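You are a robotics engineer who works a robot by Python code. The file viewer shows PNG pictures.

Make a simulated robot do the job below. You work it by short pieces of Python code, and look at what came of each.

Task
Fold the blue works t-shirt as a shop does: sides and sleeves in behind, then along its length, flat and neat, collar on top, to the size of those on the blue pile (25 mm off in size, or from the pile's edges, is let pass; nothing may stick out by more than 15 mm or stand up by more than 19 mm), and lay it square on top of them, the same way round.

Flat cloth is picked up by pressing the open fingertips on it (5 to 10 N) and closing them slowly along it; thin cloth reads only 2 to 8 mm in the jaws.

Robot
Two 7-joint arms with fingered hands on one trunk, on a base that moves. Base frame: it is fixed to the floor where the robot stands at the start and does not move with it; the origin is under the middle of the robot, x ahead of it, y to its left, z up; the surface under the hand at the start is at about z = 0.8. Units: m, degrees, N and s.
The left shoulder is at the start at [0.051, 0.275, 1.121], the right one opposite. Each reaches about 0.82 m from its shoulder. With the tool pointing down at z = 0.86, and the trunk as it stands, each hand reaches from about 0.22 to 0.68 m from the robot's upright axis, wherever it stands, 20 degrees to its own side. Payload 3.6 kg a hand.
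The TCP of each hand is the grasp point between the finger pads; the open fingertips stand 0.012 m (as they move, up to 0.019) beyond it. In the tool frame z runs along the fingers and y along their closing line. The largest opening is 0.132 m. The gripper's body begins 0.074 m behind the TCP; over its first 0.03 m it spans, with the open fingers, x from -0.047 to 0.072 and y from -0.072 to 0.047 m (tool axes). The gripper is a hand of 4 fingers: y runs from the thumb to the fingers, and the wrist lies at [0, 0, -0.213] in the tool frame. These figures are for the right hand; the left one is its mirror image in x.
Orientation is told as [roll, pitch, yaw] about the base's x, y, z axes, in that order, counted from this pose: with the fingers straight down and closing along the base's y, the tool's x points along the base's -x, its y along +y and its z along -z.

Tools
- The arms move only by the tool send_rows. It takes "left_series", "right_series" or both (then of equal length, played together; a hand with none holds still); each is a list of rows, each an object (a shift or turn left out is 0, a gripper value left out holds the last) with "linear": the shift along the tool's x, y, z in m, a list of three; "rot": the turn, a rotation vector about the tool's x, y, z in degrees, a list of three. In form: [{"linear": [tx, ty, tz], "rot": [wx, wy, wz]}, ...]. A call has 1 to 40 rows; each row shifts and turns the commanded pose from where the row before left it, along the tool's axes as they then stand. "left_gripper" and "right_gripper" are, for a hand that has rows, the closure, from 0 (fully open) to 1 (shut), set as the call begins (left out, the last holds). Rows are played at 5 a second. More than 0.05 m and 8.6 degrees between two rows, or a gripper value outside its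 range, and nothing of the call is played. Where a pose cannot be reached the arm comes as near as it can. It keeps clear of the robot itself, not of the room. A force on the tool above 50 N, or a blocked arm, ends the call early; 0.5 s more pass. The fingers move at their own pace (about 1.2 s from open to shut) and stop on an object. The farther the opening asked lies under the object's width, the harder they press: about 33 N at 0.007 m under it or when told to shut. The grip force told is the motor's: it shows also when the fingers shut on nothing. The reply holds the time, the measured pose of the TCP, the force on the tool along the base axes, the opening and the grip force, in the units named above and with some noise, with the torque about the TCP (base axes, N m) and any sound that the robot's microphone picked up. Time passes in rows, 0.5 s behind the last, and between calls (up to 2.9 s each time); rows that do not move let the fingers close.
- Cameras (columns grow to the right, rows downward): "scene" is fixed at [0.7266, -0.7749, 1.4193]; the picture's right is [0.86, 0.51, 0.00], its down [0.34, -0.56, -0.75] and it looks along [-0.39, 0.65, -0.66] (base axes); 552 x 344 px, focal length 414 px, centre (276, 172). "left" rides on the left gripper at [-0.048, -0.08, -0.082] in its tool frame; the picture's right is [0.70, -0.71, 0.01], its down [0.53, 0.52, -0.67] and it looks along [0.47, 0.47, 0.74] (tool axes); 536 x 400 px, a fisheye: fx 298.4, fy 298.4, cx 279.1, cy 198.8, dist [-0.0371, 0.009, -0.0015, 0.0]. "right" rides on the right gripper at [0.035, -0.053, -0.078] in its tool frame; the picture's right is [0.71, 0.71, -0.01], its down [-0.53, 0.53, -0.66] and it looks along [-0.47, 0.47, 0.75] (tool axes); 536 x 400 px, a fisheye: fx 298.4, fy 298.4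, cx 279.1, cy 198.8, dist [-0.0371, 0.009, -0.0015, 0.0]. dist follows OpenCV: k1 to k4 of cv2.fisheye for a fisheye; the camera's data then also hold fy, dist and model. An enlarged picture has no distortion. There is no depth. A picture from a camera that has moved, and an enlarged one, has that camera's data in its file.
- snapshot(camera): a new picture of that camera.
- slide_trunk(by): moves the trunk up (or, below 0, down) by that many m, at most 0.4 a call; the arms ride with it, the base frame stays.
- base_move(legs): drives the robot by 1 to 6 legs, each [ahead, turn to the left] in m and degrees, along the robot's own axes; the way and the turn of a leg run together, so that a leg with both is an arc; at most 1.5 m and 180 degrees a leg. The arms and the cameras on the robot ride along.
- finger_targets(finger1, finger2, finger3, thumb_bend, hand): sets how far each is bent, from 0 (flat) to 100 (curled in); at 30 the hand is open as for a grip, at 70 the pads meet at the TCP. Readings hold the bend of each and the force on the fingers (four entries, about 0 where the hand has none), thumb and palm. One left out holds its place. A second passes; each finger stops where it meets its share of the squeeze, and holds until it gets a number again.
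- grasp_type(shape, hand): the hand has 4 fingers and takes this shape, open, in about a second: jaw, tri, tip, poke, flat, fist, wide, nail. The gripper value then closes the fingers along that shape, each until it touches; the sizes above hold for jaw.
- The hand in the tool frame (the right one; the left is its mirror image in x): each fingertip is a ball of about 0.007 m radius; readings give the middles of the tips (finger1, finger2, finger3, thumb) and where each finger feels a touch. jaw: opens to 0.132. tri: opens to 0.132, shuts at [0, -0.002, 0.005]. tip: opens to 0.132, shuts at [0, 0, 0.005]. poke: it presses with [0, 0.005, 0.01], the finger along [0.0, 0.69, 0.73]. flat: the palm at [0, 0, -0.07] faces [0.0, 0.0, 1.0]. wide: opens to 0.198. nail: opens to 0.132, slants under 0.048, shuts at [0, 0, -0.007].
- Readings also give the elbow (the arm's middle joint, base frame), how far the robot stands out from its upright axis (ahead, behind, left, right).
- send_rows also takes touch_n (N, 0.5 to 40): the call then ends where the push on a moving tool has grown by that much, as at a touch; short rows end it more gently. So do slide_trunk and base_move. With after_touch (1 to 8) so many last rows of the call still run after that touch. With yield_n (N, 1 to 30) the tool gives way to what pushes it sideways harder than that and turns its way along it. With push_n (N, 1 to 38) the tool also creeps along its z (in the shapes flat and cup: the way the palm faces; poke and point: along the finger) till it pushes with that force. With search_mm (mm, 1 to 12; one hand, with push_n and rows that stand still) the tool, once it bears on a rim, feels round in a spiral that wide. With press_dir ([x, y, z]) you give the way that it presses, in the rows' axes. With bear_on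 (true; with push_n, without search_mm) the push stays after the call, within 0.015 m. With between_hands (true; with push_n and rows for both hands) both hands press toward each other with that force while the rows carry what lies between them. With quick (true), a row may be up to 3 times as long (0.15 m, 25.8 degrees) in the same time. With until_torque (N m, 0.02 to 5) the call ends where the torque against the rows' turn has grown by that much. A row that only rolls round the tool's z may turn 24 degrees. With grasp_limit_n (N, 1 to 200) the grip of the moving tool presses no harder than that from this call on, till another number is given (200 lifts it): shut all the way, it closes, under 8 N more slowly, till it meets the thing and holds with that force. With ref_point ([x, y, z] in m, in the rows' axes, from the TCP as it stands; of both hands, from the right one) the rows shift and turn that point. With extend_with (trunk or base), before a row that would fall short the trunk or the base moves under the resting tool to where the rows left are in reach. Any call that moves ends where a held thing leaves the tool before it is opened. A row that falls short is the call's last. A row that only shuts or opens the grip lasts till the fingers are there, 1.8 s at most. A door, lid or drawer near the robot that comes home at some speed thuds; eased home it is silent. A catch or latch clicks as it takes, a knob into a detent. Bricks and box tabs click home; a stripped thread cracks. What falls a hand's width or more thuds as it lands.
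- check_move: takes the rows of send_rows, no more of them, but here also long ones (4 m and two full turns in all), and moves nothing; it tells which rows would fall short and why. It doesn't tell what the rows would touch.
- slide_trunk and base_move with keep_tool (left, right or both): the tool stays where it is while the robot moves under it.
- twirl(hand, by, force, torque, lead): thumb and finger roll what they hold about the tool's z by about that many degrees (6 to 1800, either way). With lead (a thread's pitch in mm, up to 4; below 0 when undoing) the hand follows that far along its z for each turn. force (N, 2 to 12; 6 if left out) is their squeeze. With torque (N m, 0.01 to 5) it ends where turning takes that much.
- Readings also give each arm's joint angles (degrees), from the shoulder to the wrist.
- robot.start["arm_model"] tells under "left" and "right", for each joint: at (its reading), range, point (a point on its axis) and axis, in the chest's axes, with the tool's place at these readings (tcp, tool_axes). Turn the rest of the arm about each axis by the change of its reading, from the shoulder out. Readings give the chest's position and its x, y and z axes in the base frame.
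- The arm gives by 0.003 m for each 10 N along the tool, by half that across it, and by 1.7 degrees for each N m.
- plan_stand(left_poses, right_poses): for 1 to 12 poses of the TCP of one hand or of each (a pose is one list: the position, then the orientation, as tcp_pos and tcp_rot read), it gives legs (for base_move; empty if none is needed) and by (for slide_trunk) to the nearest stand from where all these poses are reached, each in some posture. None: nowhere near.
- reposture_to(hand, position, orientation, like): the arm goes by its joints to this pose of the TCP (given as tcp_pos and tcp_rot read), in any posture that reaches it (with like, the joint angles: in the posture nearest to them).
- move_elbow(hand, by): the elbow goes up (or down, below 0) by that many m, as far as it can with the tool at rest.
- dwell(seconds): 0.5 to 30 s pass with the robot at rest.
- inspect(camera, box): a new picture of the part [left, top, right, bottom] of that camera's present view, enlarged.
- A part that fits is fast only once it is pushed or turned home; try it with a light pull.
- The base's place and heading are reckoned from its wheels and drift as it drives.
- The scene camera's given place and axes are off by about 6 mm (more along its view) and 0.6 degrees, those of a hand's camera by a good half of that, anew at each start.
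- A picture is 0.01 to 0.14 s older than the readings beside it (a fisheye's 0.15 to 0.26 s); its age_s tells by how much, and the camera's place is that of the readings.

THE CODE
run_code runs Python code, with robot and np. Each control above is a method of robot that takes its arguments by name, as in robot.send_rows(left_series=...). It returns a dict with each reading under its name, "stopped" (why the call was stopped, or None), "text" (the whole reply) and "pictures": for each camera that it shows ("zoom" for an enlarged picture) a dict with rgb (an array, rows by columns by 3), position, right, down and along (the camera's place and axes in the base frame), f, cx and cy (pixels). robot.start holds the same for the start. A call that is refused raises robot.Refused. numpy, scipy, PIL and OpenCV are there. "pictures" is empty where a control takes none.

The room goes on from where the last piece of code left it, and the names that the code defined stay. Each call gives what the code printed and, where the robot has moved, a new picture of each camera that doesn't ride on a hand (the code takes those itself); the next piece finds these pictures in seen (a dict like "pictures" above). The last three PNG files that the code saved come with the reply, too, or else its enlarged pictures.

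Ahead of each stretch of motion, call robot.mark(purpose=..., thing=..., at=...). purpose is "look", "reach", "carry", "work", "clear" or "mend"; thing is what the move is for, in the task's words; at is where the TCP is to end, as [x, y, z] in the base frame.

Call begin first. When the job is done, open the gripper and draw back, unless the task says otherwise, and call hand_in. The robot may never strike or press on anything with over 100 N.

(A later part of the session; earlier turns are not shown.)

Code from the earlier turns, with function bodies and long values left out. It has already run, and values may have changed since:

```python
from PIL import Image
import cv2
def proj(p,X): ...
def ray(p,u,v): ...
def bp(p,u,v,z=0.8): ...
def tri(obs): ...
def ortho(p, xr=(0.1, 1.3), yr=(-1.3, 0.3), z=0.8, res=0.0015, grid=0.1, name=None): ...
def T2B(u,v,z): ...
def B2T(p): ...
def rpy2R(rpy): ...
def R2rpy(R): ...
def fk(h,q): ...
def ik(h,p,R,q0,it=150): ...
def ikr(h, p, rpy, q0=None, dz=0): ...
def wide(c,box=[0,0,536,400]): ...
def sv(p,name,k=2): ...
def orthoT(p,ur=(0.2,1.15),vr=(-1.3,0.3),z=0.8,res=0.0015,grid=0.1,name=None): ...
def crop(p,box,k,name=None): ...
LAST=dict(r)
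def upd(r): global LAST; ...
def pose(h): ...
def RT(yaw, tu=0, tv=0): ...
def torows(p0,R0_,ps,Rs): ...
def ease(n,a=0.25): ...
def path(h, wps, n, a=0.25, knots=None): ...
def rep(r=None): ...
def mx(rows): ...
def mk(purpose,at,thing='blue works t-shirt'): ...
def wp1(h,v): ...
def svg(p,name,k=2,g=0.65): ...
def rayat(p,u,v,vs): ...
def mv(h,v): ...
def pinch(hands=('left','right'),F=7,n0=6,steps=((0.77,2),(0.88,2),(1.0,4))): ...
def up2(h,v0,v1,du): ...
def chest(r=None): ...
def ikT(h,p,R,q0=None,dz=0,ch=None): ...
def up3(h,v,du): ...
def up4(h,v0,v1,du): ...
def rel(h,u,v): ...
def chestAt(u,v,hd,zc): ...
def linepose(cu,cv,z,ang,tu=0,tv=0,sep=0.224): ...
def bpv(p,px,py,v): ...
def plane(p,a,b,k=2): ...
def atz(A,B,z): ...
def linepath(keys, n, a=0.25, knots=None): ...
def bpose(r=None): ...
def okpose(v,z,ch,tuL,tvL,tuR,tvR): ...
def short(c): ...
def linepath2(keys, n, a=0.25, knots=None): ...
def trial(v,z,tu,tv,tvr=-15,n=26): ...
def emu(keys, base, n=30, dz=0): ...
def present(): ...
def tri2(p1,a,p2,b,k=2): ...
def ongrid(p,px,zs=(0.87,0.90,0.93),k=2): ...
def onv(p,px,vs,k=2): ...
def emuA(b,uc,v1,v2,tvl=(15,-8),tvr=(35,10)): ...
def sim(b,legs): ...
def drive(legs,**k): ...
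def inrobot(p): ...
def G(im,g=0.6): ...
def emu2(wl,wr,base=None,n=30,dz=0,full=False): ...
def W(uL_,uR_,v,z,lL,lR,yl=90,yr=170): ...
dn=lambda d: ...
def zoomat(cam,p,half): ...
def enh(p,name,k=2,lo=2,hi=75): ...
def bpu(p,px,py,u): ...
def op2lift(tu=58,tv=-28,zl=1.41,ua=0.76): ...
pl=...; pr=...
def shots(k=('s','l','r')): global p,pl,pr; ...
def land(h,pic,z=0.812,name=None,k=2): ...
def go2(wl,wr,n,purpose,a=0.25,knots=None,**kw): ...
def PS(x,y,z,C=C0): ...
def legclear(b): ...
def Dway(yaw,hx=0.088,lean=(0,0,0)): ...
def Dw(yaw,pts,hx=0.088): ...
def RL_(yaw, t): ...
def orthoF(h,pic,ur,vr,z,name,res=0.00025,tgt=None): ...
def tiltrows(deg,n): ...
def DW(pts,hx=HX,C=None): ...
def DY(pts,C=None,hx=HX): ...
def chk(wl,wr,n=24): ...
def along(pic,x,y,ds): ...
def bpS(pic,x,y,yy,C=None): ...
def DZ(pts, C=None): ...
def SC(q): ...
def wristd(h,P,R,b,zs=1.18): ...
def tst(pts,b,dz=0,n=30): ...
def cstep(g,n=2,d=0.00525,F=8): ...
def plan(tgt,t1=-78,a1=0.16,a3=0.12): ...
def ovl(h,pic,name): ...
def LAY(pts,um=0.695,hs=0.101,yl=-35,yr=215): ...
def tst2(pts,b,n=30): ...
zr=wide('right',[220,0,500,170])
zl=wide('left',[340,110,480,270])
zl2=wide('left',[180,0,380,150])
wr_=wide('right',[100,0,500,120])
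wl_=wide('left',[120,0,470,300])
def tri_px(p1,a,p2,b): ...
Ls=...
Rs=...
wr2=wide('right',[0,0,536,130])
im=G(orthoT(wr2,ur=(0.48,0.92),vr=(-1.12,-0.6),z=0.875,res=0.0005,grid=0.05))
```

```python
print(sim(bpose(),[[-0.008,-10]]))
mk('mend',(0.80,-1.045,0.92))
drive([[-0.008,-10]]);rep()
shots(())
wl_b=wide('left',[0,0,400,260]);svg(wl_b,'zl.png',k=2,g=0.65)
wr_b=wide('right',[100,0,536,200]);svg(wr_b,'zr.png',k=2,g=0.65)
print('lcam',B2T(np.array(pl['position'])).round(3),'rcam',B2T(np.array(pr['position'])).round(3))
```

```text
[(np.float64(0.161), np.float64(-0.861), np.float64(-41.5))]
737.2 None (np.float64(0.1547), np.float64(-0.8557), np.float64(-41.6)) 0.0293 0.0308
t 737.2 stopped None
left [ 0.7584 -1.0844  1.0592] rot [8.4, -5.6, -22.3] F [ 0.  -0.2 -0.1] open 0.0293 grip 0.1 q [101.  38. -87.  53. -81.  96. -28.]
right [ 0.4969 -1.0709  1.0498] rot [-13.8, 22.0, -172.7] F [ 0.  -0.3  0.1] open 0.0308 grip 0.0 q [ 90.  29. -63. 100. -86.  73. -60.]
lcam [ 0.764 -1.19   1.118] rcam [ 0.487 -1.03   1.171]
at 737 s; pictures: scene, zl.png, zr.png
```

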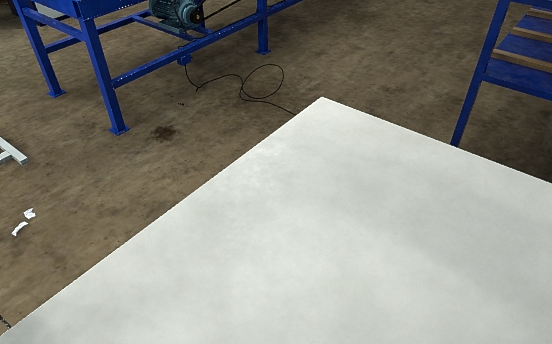

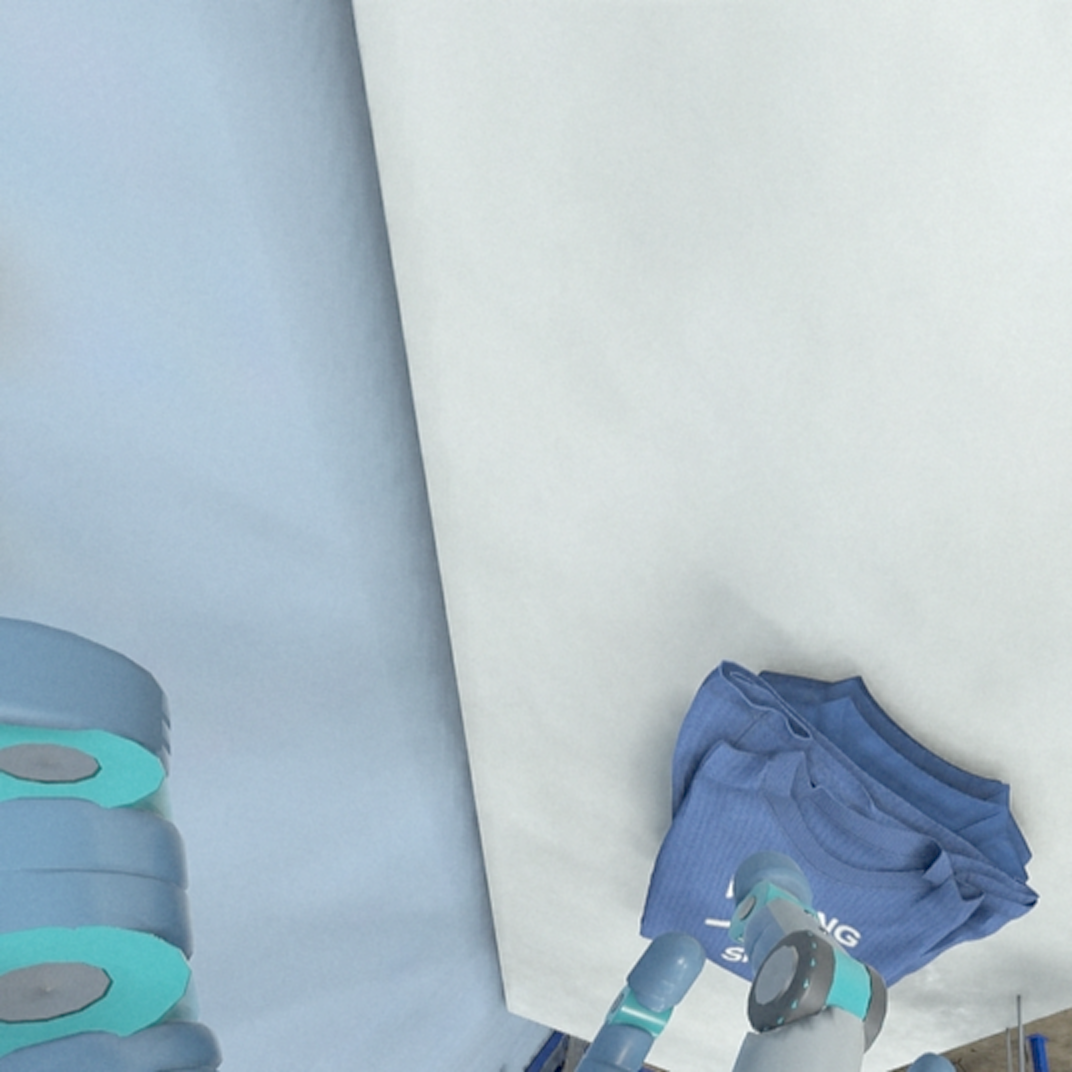

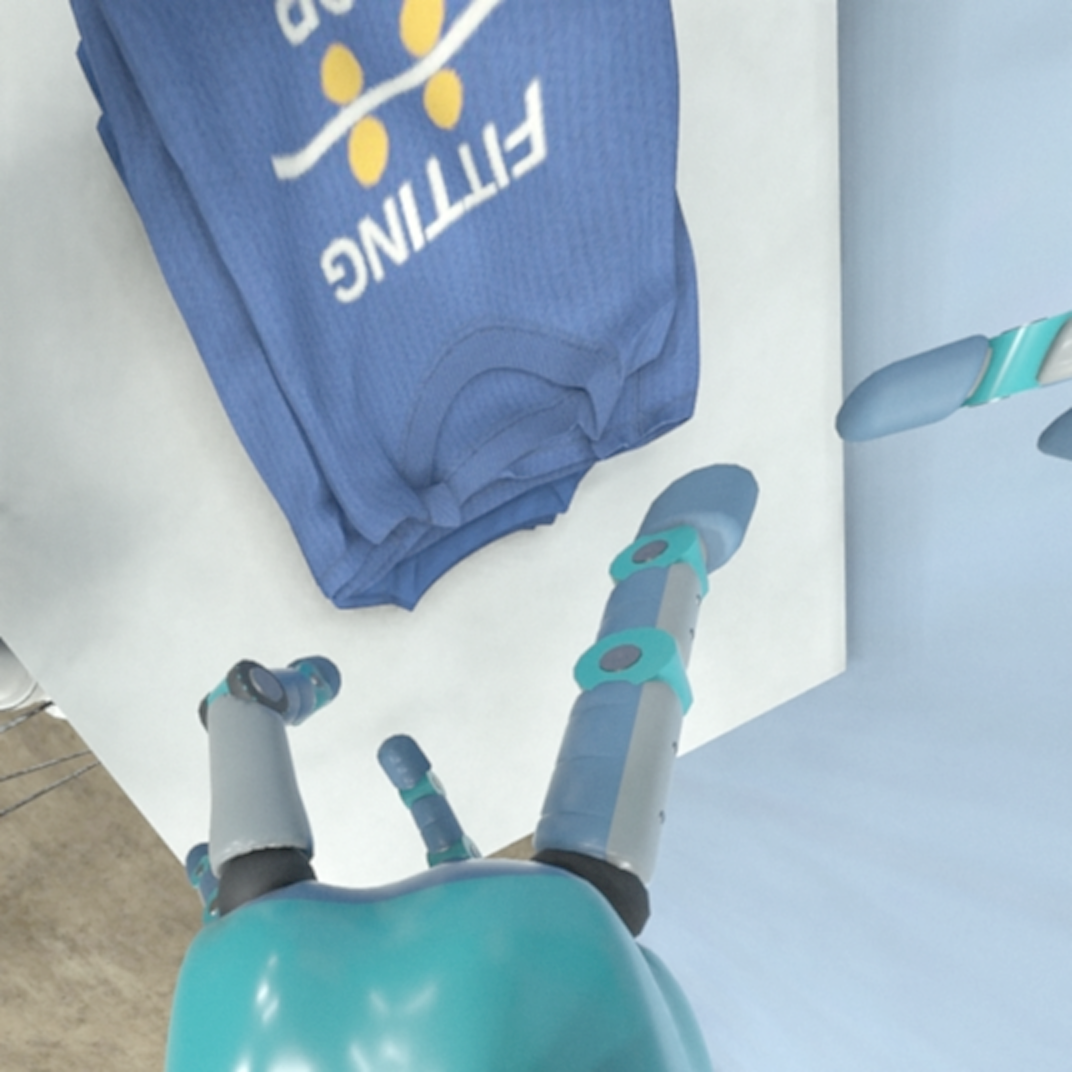

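```python
rep()
```

```text
t 737.2 stopped None
left [ 0.7584 -1.0844  1.0592] rot [8.4, -5.6, -22.3] F [ 0.  -0.2 -0.1] open 0.0293 grip 0.1 q [101.  38. -87.  53. -81.  96. -28.]
right [ 0.4969 -1.0709  1.0498] rot [-13.8, 22.0, -172.7] F [ 0.  -0.3  0.1] open 0.0308 grip 0.0 q [ 90.  29. -63. 100. -86.  73. -60.]
at 737 s; pictures: none, as the robot has not moved
```

```python
wl_b=wide('left');wr_b=wide('right')
svg(wl_b,'l.png');svg(wr_b,'r.png')
a=G(orthoT(wl_b,ur=(0.48,0.92),vr=(-1.12,-0.62),z=0.885,res=0.0007,grid=0.02));b=G(orthoT(wr_b,ur=(0.48,0.92),vr=(-1.12,-0.62),z=0.885,res=0.0007,grid=0.02))
Image.fromarray(np.hstack([a,b])).save('o.png')
print(B2T(np.array(wl_b['position'])),B2T(np.array(wr_b['position'])),wl_b['rgb'].shape)
```

```text
[ 0.76362806 -1.19047931  1.1185    ] [ 0.48729226 -1.0304515   1.1714    ] (536, 536, 3)
at 737 s; pictures: l.png, r.png, o.png
```

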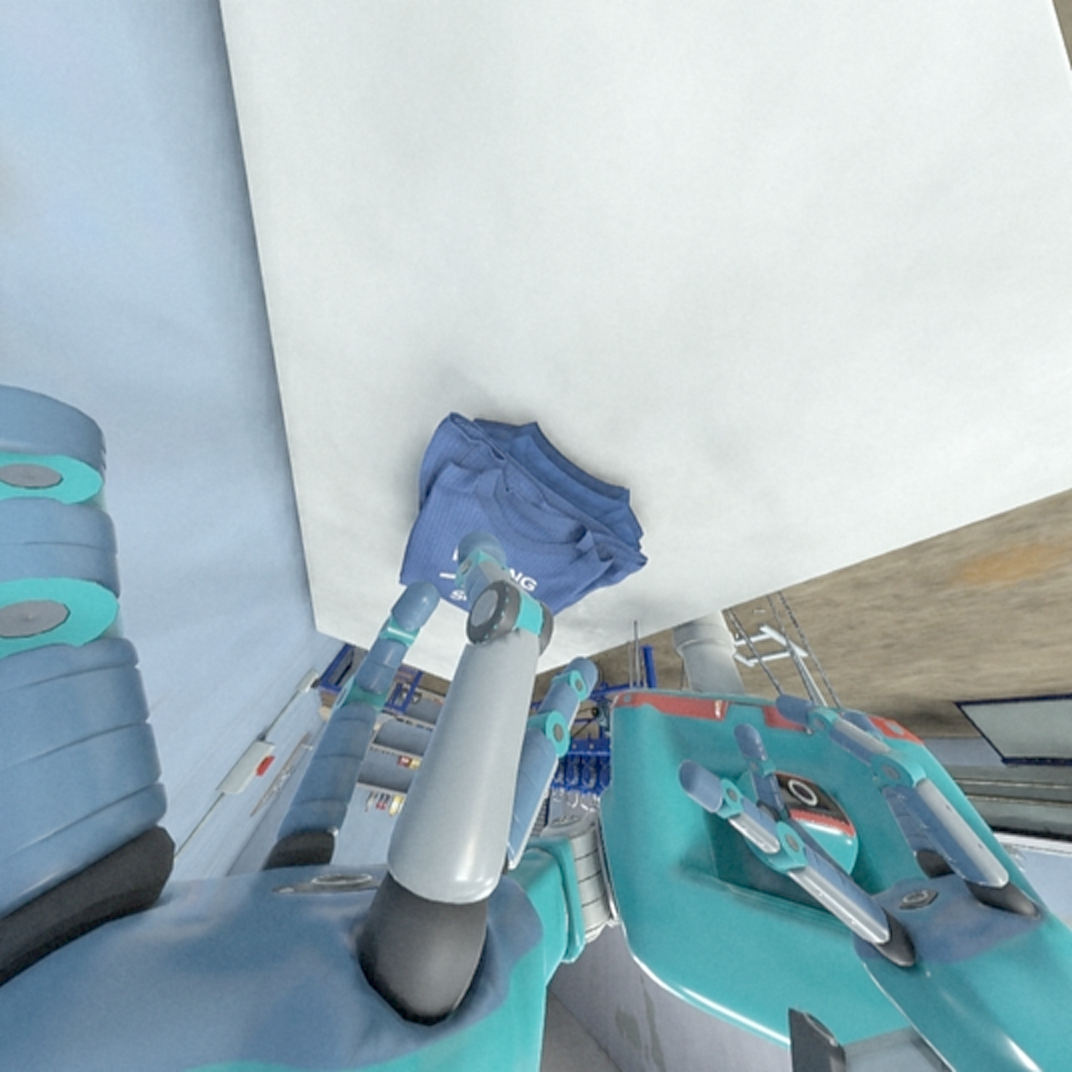

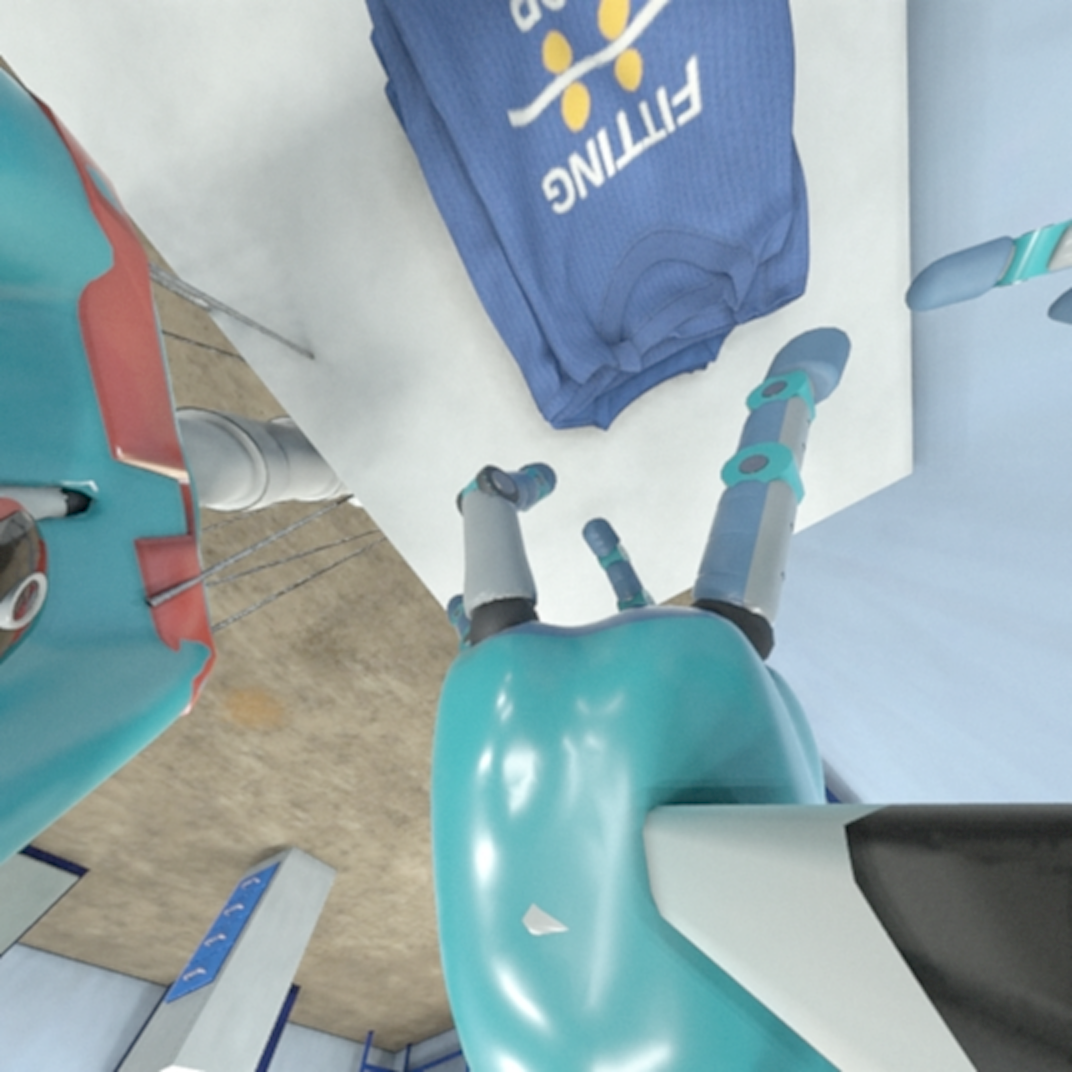

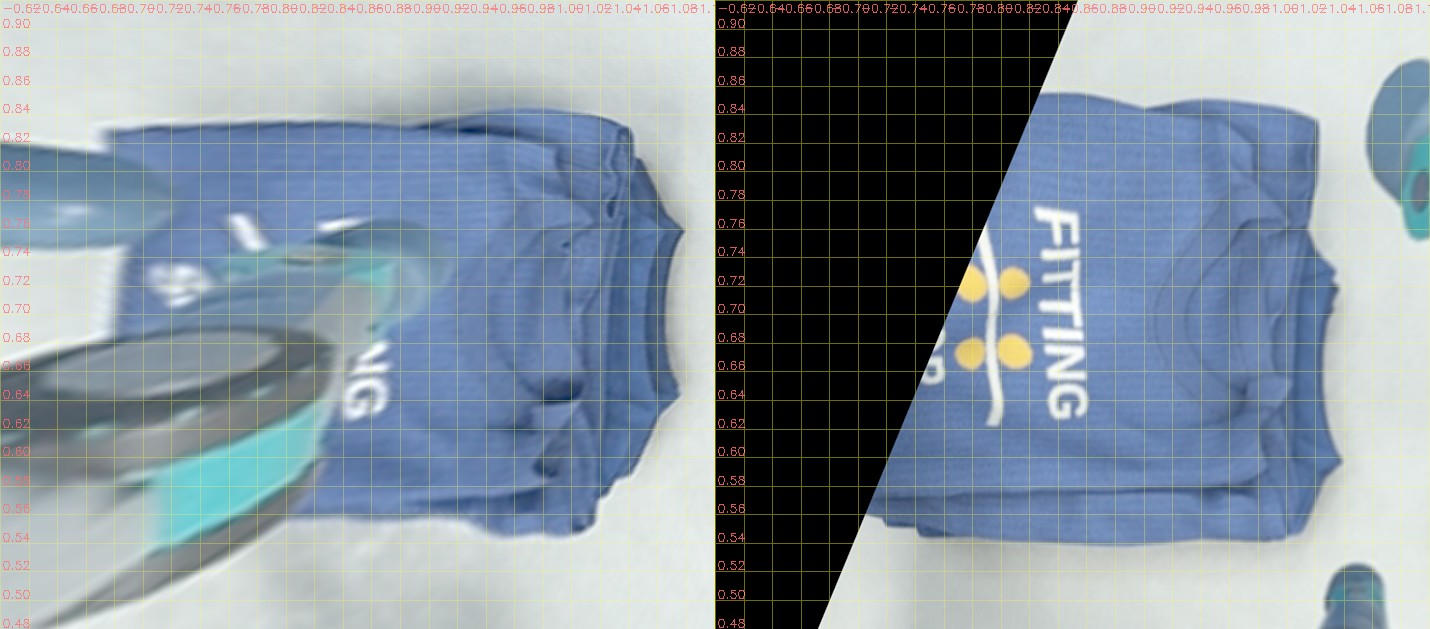

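```python
zl1=zoomat('left',(0.76,-1.03,0.875),50);zl2=zoomat('left',(0.61,-1.03,0.875),45);zr1=zoomat('right',(0.78,-1.02,0.875),45);zr2=zoomat('right',(0.6,-1.01,0.875),55)
svg(zl1,'a.png');svg(zr1,'b.png')
a=G(cv2.resize(zl2['rgb'],None,fx=1.5,fy=1.5));b=G(cv2.resize(zr2['rgb'],None,fx=1.5,fy=1.5));print(a.shape,b.shape)
Image.fromarray(np.hstack([a,b])).save('c.png')
```

```text
(804, 804, 3) (804, 804, 3)
at 737 s; pictures: a.png, b.png, c.png
```

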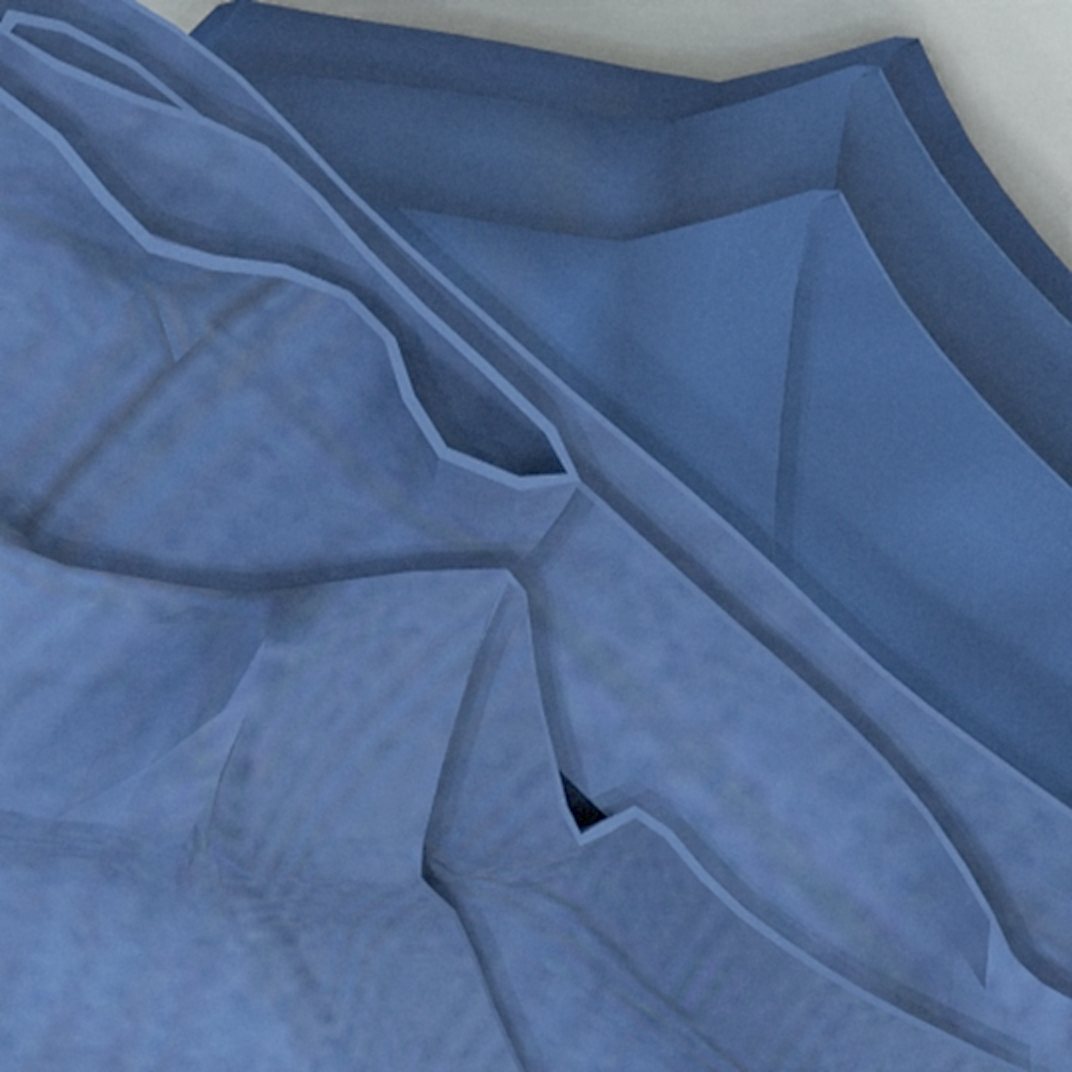

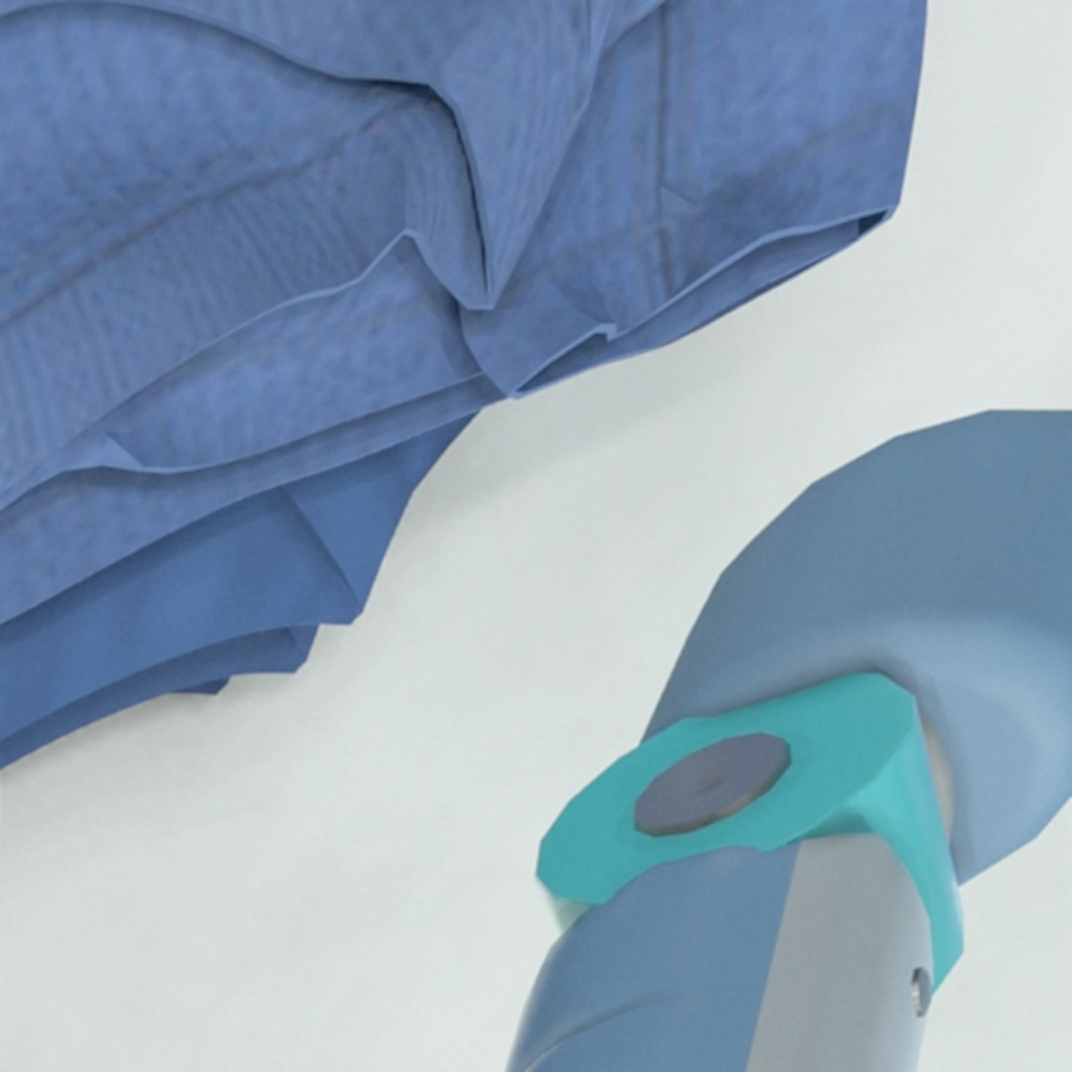

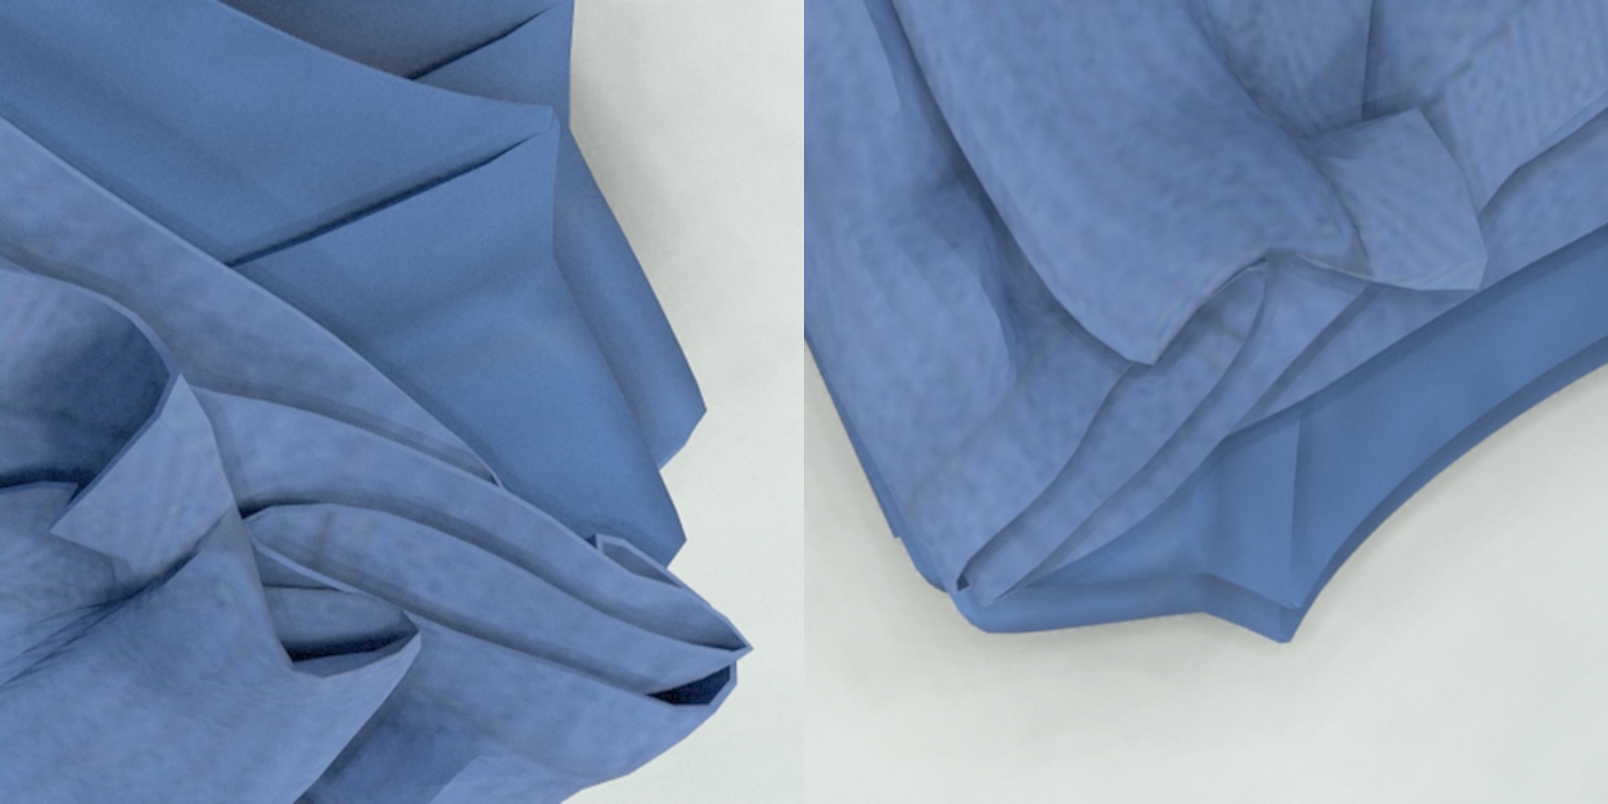

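```python
zl3=zoomat('left',(0.81,-1.035,0.87),45);svg(zl3,'a.png')
print('corner',tri2(zl1,(577,485),zr1,(513,398)))
print('kink',tri2(zl1,(440,455),zr1,(603,325)),tri2(zl1,(388,338),zr1,(613,335)),tri2(zl1,(150,245),zr1,(762,235)))
print('collar tip',tri2(zl1,(512,572),zr1,(490,308)), 'backneck kink',tri2(zl1,(635,810),zr1,(408,232)))
print('near: sh corner',tri2(zl2,(420/1.5,632/1.5),zr2,((1150-804)/1.5,365/1.5),k=1),'tip',tri2(zl2,(180/1.5,372/1.5),zr2,((1480-804)/1.5,290/1.5),k=1),'rib in',tri2(zl2,(52/1.5,530/1.5),zr2,((1420-804)/1.5,108/1.5),k=1))
print('hem corner',tri2(zl2,(735/1.5,665/1.5),zr2,((965-804)/1.5,590/1.5),k=1),tri2(zl2,(750/1.5,648/1.5),zr2,((990-804)/1.5,604/1.5),k=1))
print('pile tips',tri2(zl1,(835,192),zr1,(355,622)),tri2(zl2,(553/1.5,108/1.5),zr2,((1300-804)/1.5,605/1.5),k=1))
```

```text
corner (array([ 0.766, -1.04 ,  0.882]), np.float64(0.008))
kink (array([ 0.778, -1.038,  0.886]), np.float64(0.009)) (array([ 0.788, -1.04 ,  0.878]), np.float64(0.01)) (array([ 0.809, -1.039,  0.884]), np.float64(0.01))
collar tip (array([ 0.767, -1.026,  0.879]), np.float64(0.009)) backneck kink (array([ 0.746, -1.012,  0.887]), np.float64(0.015))
near: sh corner (array([ 0.59 , -1.01 ,  0.891]), np.float64(0.007)) tip (array([ 0.645, -1.028,  0.894]), np.float64(0.007)) rib in (array([ 0.643, -0.999,  0.899]), np.float64(0.007))
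hem corner (array([ 0.547, -1.026,  0.881]), np.float64(0.006)) (array([ 0.55 , -1.031,  0.883]), np.float64(0.007))
pile tips (array([ 0.758, -1.063,  0.848]), np.float64(0.01)) (array([ 0.614, -1.063,  0.849]), np.float64(0.008))
at 737 s; pictures: a.png
```

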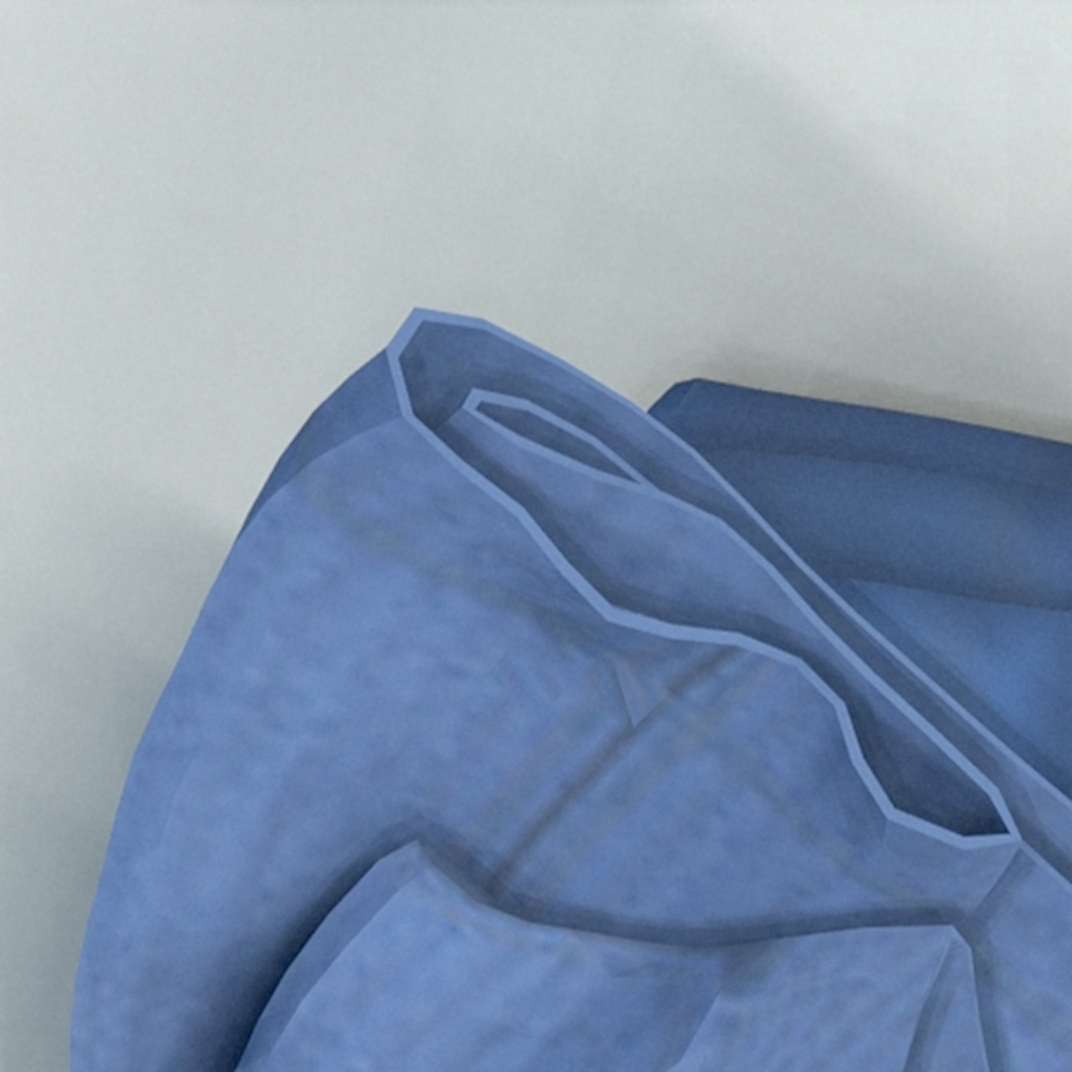

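```python
print(bpose(),LAST['left_fingertips'],LAST['right_fingertips'])
print([k for k in LAST.keys()])
b=bpose()
for yaw,tu,tv in ((0,0,15),(0,-5,10),(0,0,8),(-15,0,10),(0,5,15)):
    R=RT(yaw,tu,tv);P=(0.80,-1.04,0.874)
    print(yaw,tu,tv,round(wristd('left',P,R,b),3),emu2([((0.8,-1.05,0.93),R),(P,R)],[((0.5,-1.07,1.04),pose('right')[1])],n=12))
```

```text
(np.float64(0.1547), np.float64(-0.8557), np.float64(-41.6)) [[-0.0966, 0.0002, -0.0103], [0.0003, 0.0214, 0.005], [0.0941, 0.0, -0.0074], [-0.0005, -0.0207, 0.005]] [[0.0921, 0.0001, -0.0062], [0.0005, 0.0221, 0.0051], [-0.097, 0.0003, -0.0097], [0.0003, -0.0207, 0.0054]]
['stopped', 'text', 't', 'left_tcp_pos', 'left_tcp_rot', 'left_ft_force', 'left_torque', 'left_opening', 'left_grip_force', 'left_shape', 'left_bend', 'left_finger forces', 'left_fingertips', 'left_joint angles', 'left_elbow', 'right_tcp_pos', 'right_tcp_rot', 'right_ft_force', 'right_torque', 'right_opening', 'right_grip_force', 'right_shape', 'right_bend', 'right_finger forces', 'right_fingertips', 'right_joint angles', 'right_elbow', 'trunk travel left (down, up)', 'robot x, y, heading', 'stands out', 'chest position', 'chest axes', 'stops so far', 'pictures']
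0 0 15 0.6 OK
0 -5 10 0.601 OK
0 0 8 0.582 OK
-15 0 10 0.587 OK
0 5 15 0.588 OK
at 737 s; pictures: scene
```

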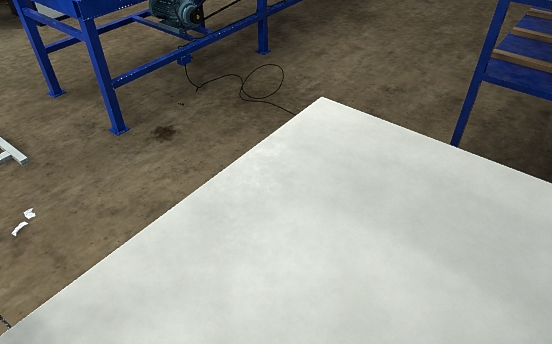

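```python
RLh=RT(0,-3,13)
print([ (j['range']) for j in robot.start['arm_model']['right']['joints']] if 'joints' in robot.start['arm_model']['right'] else robot.start['arm_model']['right'])
for yaw in (270,90):
    for tu,tv in ((0,10),(10,10)):
        R=RT(yaw,tu,tv);Rm=RT((195+yaw)/2,0,10)
        print('R',yaw,tu,tv,emu2([((0.79,-1.06,1.0),RLh),((0.8,-1.05,0.95),RLh),((0.8,-1.05,0.94),RLh)],[((0.54,-1.05,1.0),Rm),((0.59,-1.0,0.89),R),((0.555,-1.04,0.89),R)],n=24))
for yaw in (90,-90):
    R=RT(yaw,5,10);Rm=RT(yaw/2,0,10)
    print('L',yaw,emu2([((0.79,-1.06,1.0),Rm),((0.81,-1.0,0.89),R),((0.82,-1.045,0.89),R)],[((0.5,-1.07,1.04),pose('right')[1])]*3,n=24))
```

```text
{'at': [58.41, 89.07, -27.55, 102.13, -77.4, 112.23, 121.6], 'range': [[-66.0, 170.0], [-23.0, 147.0], [-147.0, 147.0], [2.0, 144.0], [-164.0, 164.0], [-115.0, 115.0], [-172.0, 172.0]], 'point': [[0.019, -0.2145, 0.0015], [0.0361, -0.2797, 0.0106], [0.0609, -0.3692, 0.0224], [0.1432, -0.5695, 0.0632], [0.2263, -0.5501, 0.1086], [0.3759, -0.4547, 0.1914], [0.3789, -0.4543, 0.1365]], 'axis': [[-0.0003, -0.9553, 0.2956], [-0.5232, -0.2518, -0.8142], [0.2648, -0.9561, 0.1255], [-0.4761, -0.0165, 0.8792], [0.7642, 0.4869, 0.423], [-0.5285, 0.8487, -0.0221], [0.0532, 0.0071, -0.9986]], 'slides': [False, False, False, False, False, False, False], 'tcp': [0.3872, -0.4532, -0.0212], 'tool_axes': [[-0.9986, -0.0058, -0.0532], [-0.0062, 1.0, 0.0067], [0.0532, 0.0071, -0.9986]]}
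R 270 0 10 right hand would fall short: row 13, 14, 15, 16 (row 13: the arm would meet the robot's body; short by 0.016 m and 4.0 degrees; another posture of the arm reaches the las
R 270 10 10 OK
R 90 0 10 right hand would fall short: row 13, 14, 15, 16 (row 13: the arm would meet the robot's body; short by 0.021 m and 7.0 degrees; another posture of the arm reaches the las
R 90 10 10 OK
L 90 OK
L -90 OK
at 737 s; pictures: scene
```

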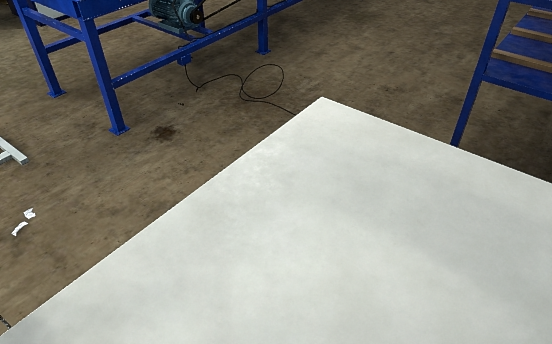

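```python
RRh=RT(270,12,12)
robot.mark(purpose='mend',thing='blue works t-shirt',at=list(T2B(0.80,-1.045,0.92)))
ok=go2([((0.797,-1.052,0.96),RLh),((0.80,-1.045,0.918),RLh)],[((0.535,-1.045,1.01),RT(250,10,12)),((0.555,-1.02,0.975),RRh)],14,'mend',knots=[0,0.7,1])
if ok:
    shots(());ovl('left',pl,'l.png');ovl('right',pr,'r.png')
    zr1=zoomat('right',(0.80,-1.04,0.885),45);svg(zr1,'b.png')
```

```text
14 [(0.016, 2.4), (0.015, 7.4)] OK
t 740.5 stopped None
left [ 0.8003 -1.0474  0.9173] rot [13.0, 3.2, -7.1] F [ 0.2  0.  -0.3] open 0.0293 grip 0.1 q [ 87.  23. -89.  17. -80.  95. -38.]
right [ 0.5548 -1.0201  0.9749] rot [12.5, 12.0, -94.4] F [ 0.5 -0.3  0.7] open 0.0308 grip 0.1 q [  92.   10.  -71.   78.  -91.   74. -137.]
left cam in tool [-0.0391 -0.0889 -0.0697] [0.473 0.465 0.748] 0.181 298.4 279.1 198.8
right cam in tool [ 0.0463 -0.0651 -0.1004] [-0.473  0.478  0.741] 0.222 298.4 279.1 198.8
at 740 s; pictures: scene, l.png, r.png, b.png
```

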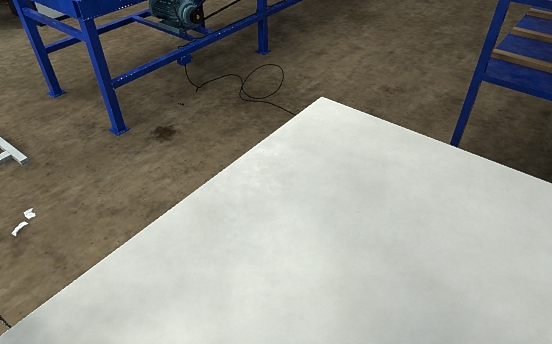

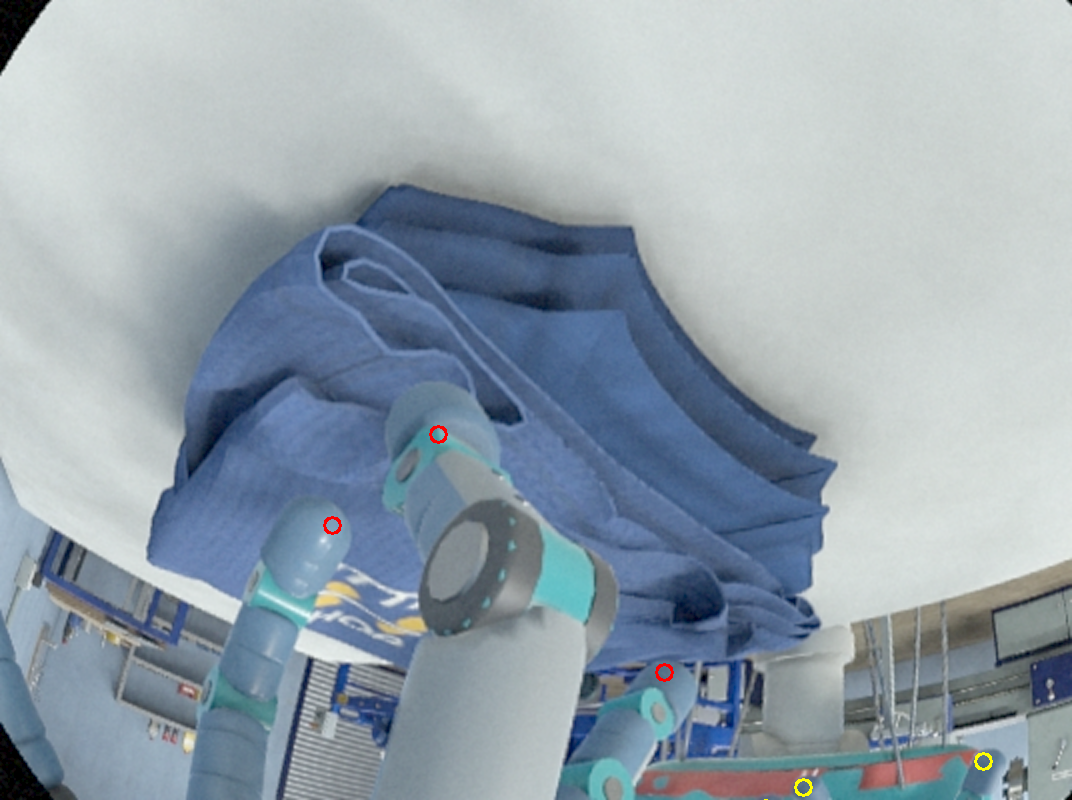

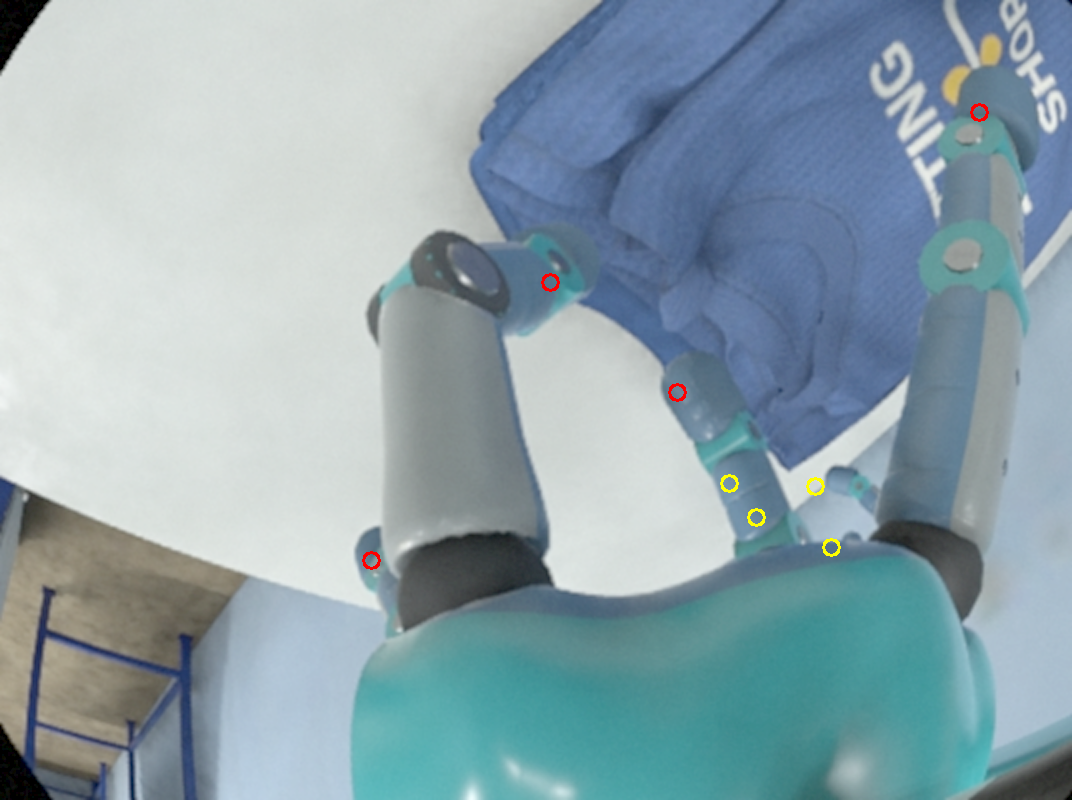

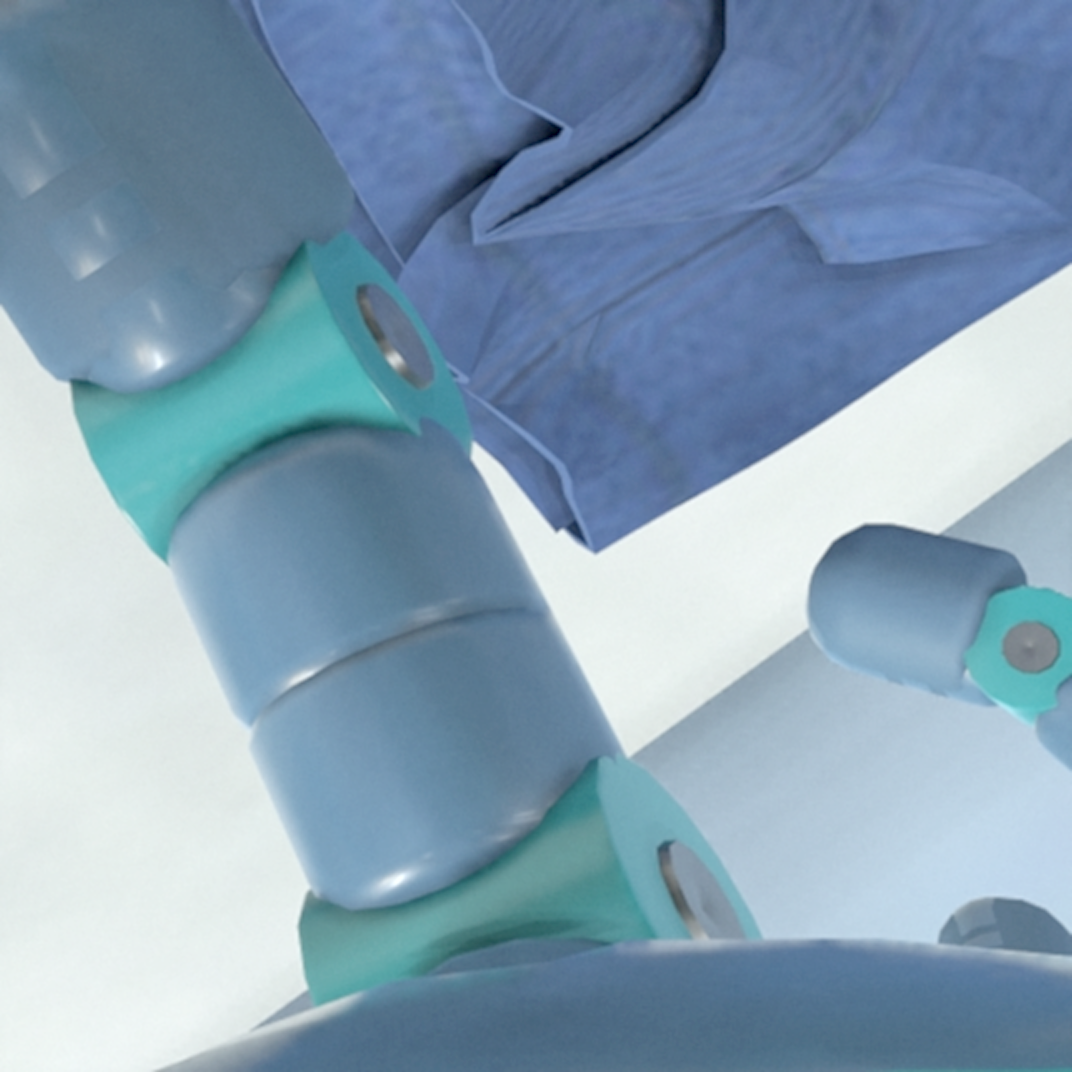

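```python
zl4=zoomat('left',(0.81,-1.04,0.875),85);svg(zl4,'a.png')
for nm,a,b in (('outer corner',(415,312),(330,232)),('L1 edge a',(608,615),(388,352)),('L1 edge b',(800,662),(452,355)),('free corner',(1018,838),(522,420)),('inner loop',(470,400),(344,270)),('sh corner',(418,845),(298,378)),('L1 c',(408,415),(320,280))):
    print(nm,tri2(zl3,a,pl,b))
print('pile tip',tri2(zl1,(835,192),pl,(625,312)))
print('R: sh corner',tri2(zr1,(828,263),pl,(298,378)),'outer',tri2(zr1,(597,550),pl,(320,255)))
```

```text
outer corner (array([ 0.835, -1.051,  0.868]), np.float64(0.002))
L1 edge a (array([ 0.807, -1.041,  0.879]), np.float64(0.001))
L1 edge b (array([ 0.791, -1.042,  0.869]), np.float64(0.0))
free corner (array([ 0.764, -1.04 ,  0.873]), np.float64(0.0))
inner loop (array([ 0.827, -1.049,  0.872]), np.float64(0.001))
sh corner (array([ 0.817, -1.001,  0.874]), np.float64(0.001))
L1 c (array([ 0.831, -1.046,  0.877]), np.float64(0.001))
pile tip (array([ 0.756, -1.066,  0.841]), np.float64(0.002))
R: sh corner (array([ 0.818, -0.994,  0.873]), np.float64(0.008)) outer (array([ 0.836, -1.042,  0.874]), np.float64(0.013))
at 740 s; pictures: a.png
```

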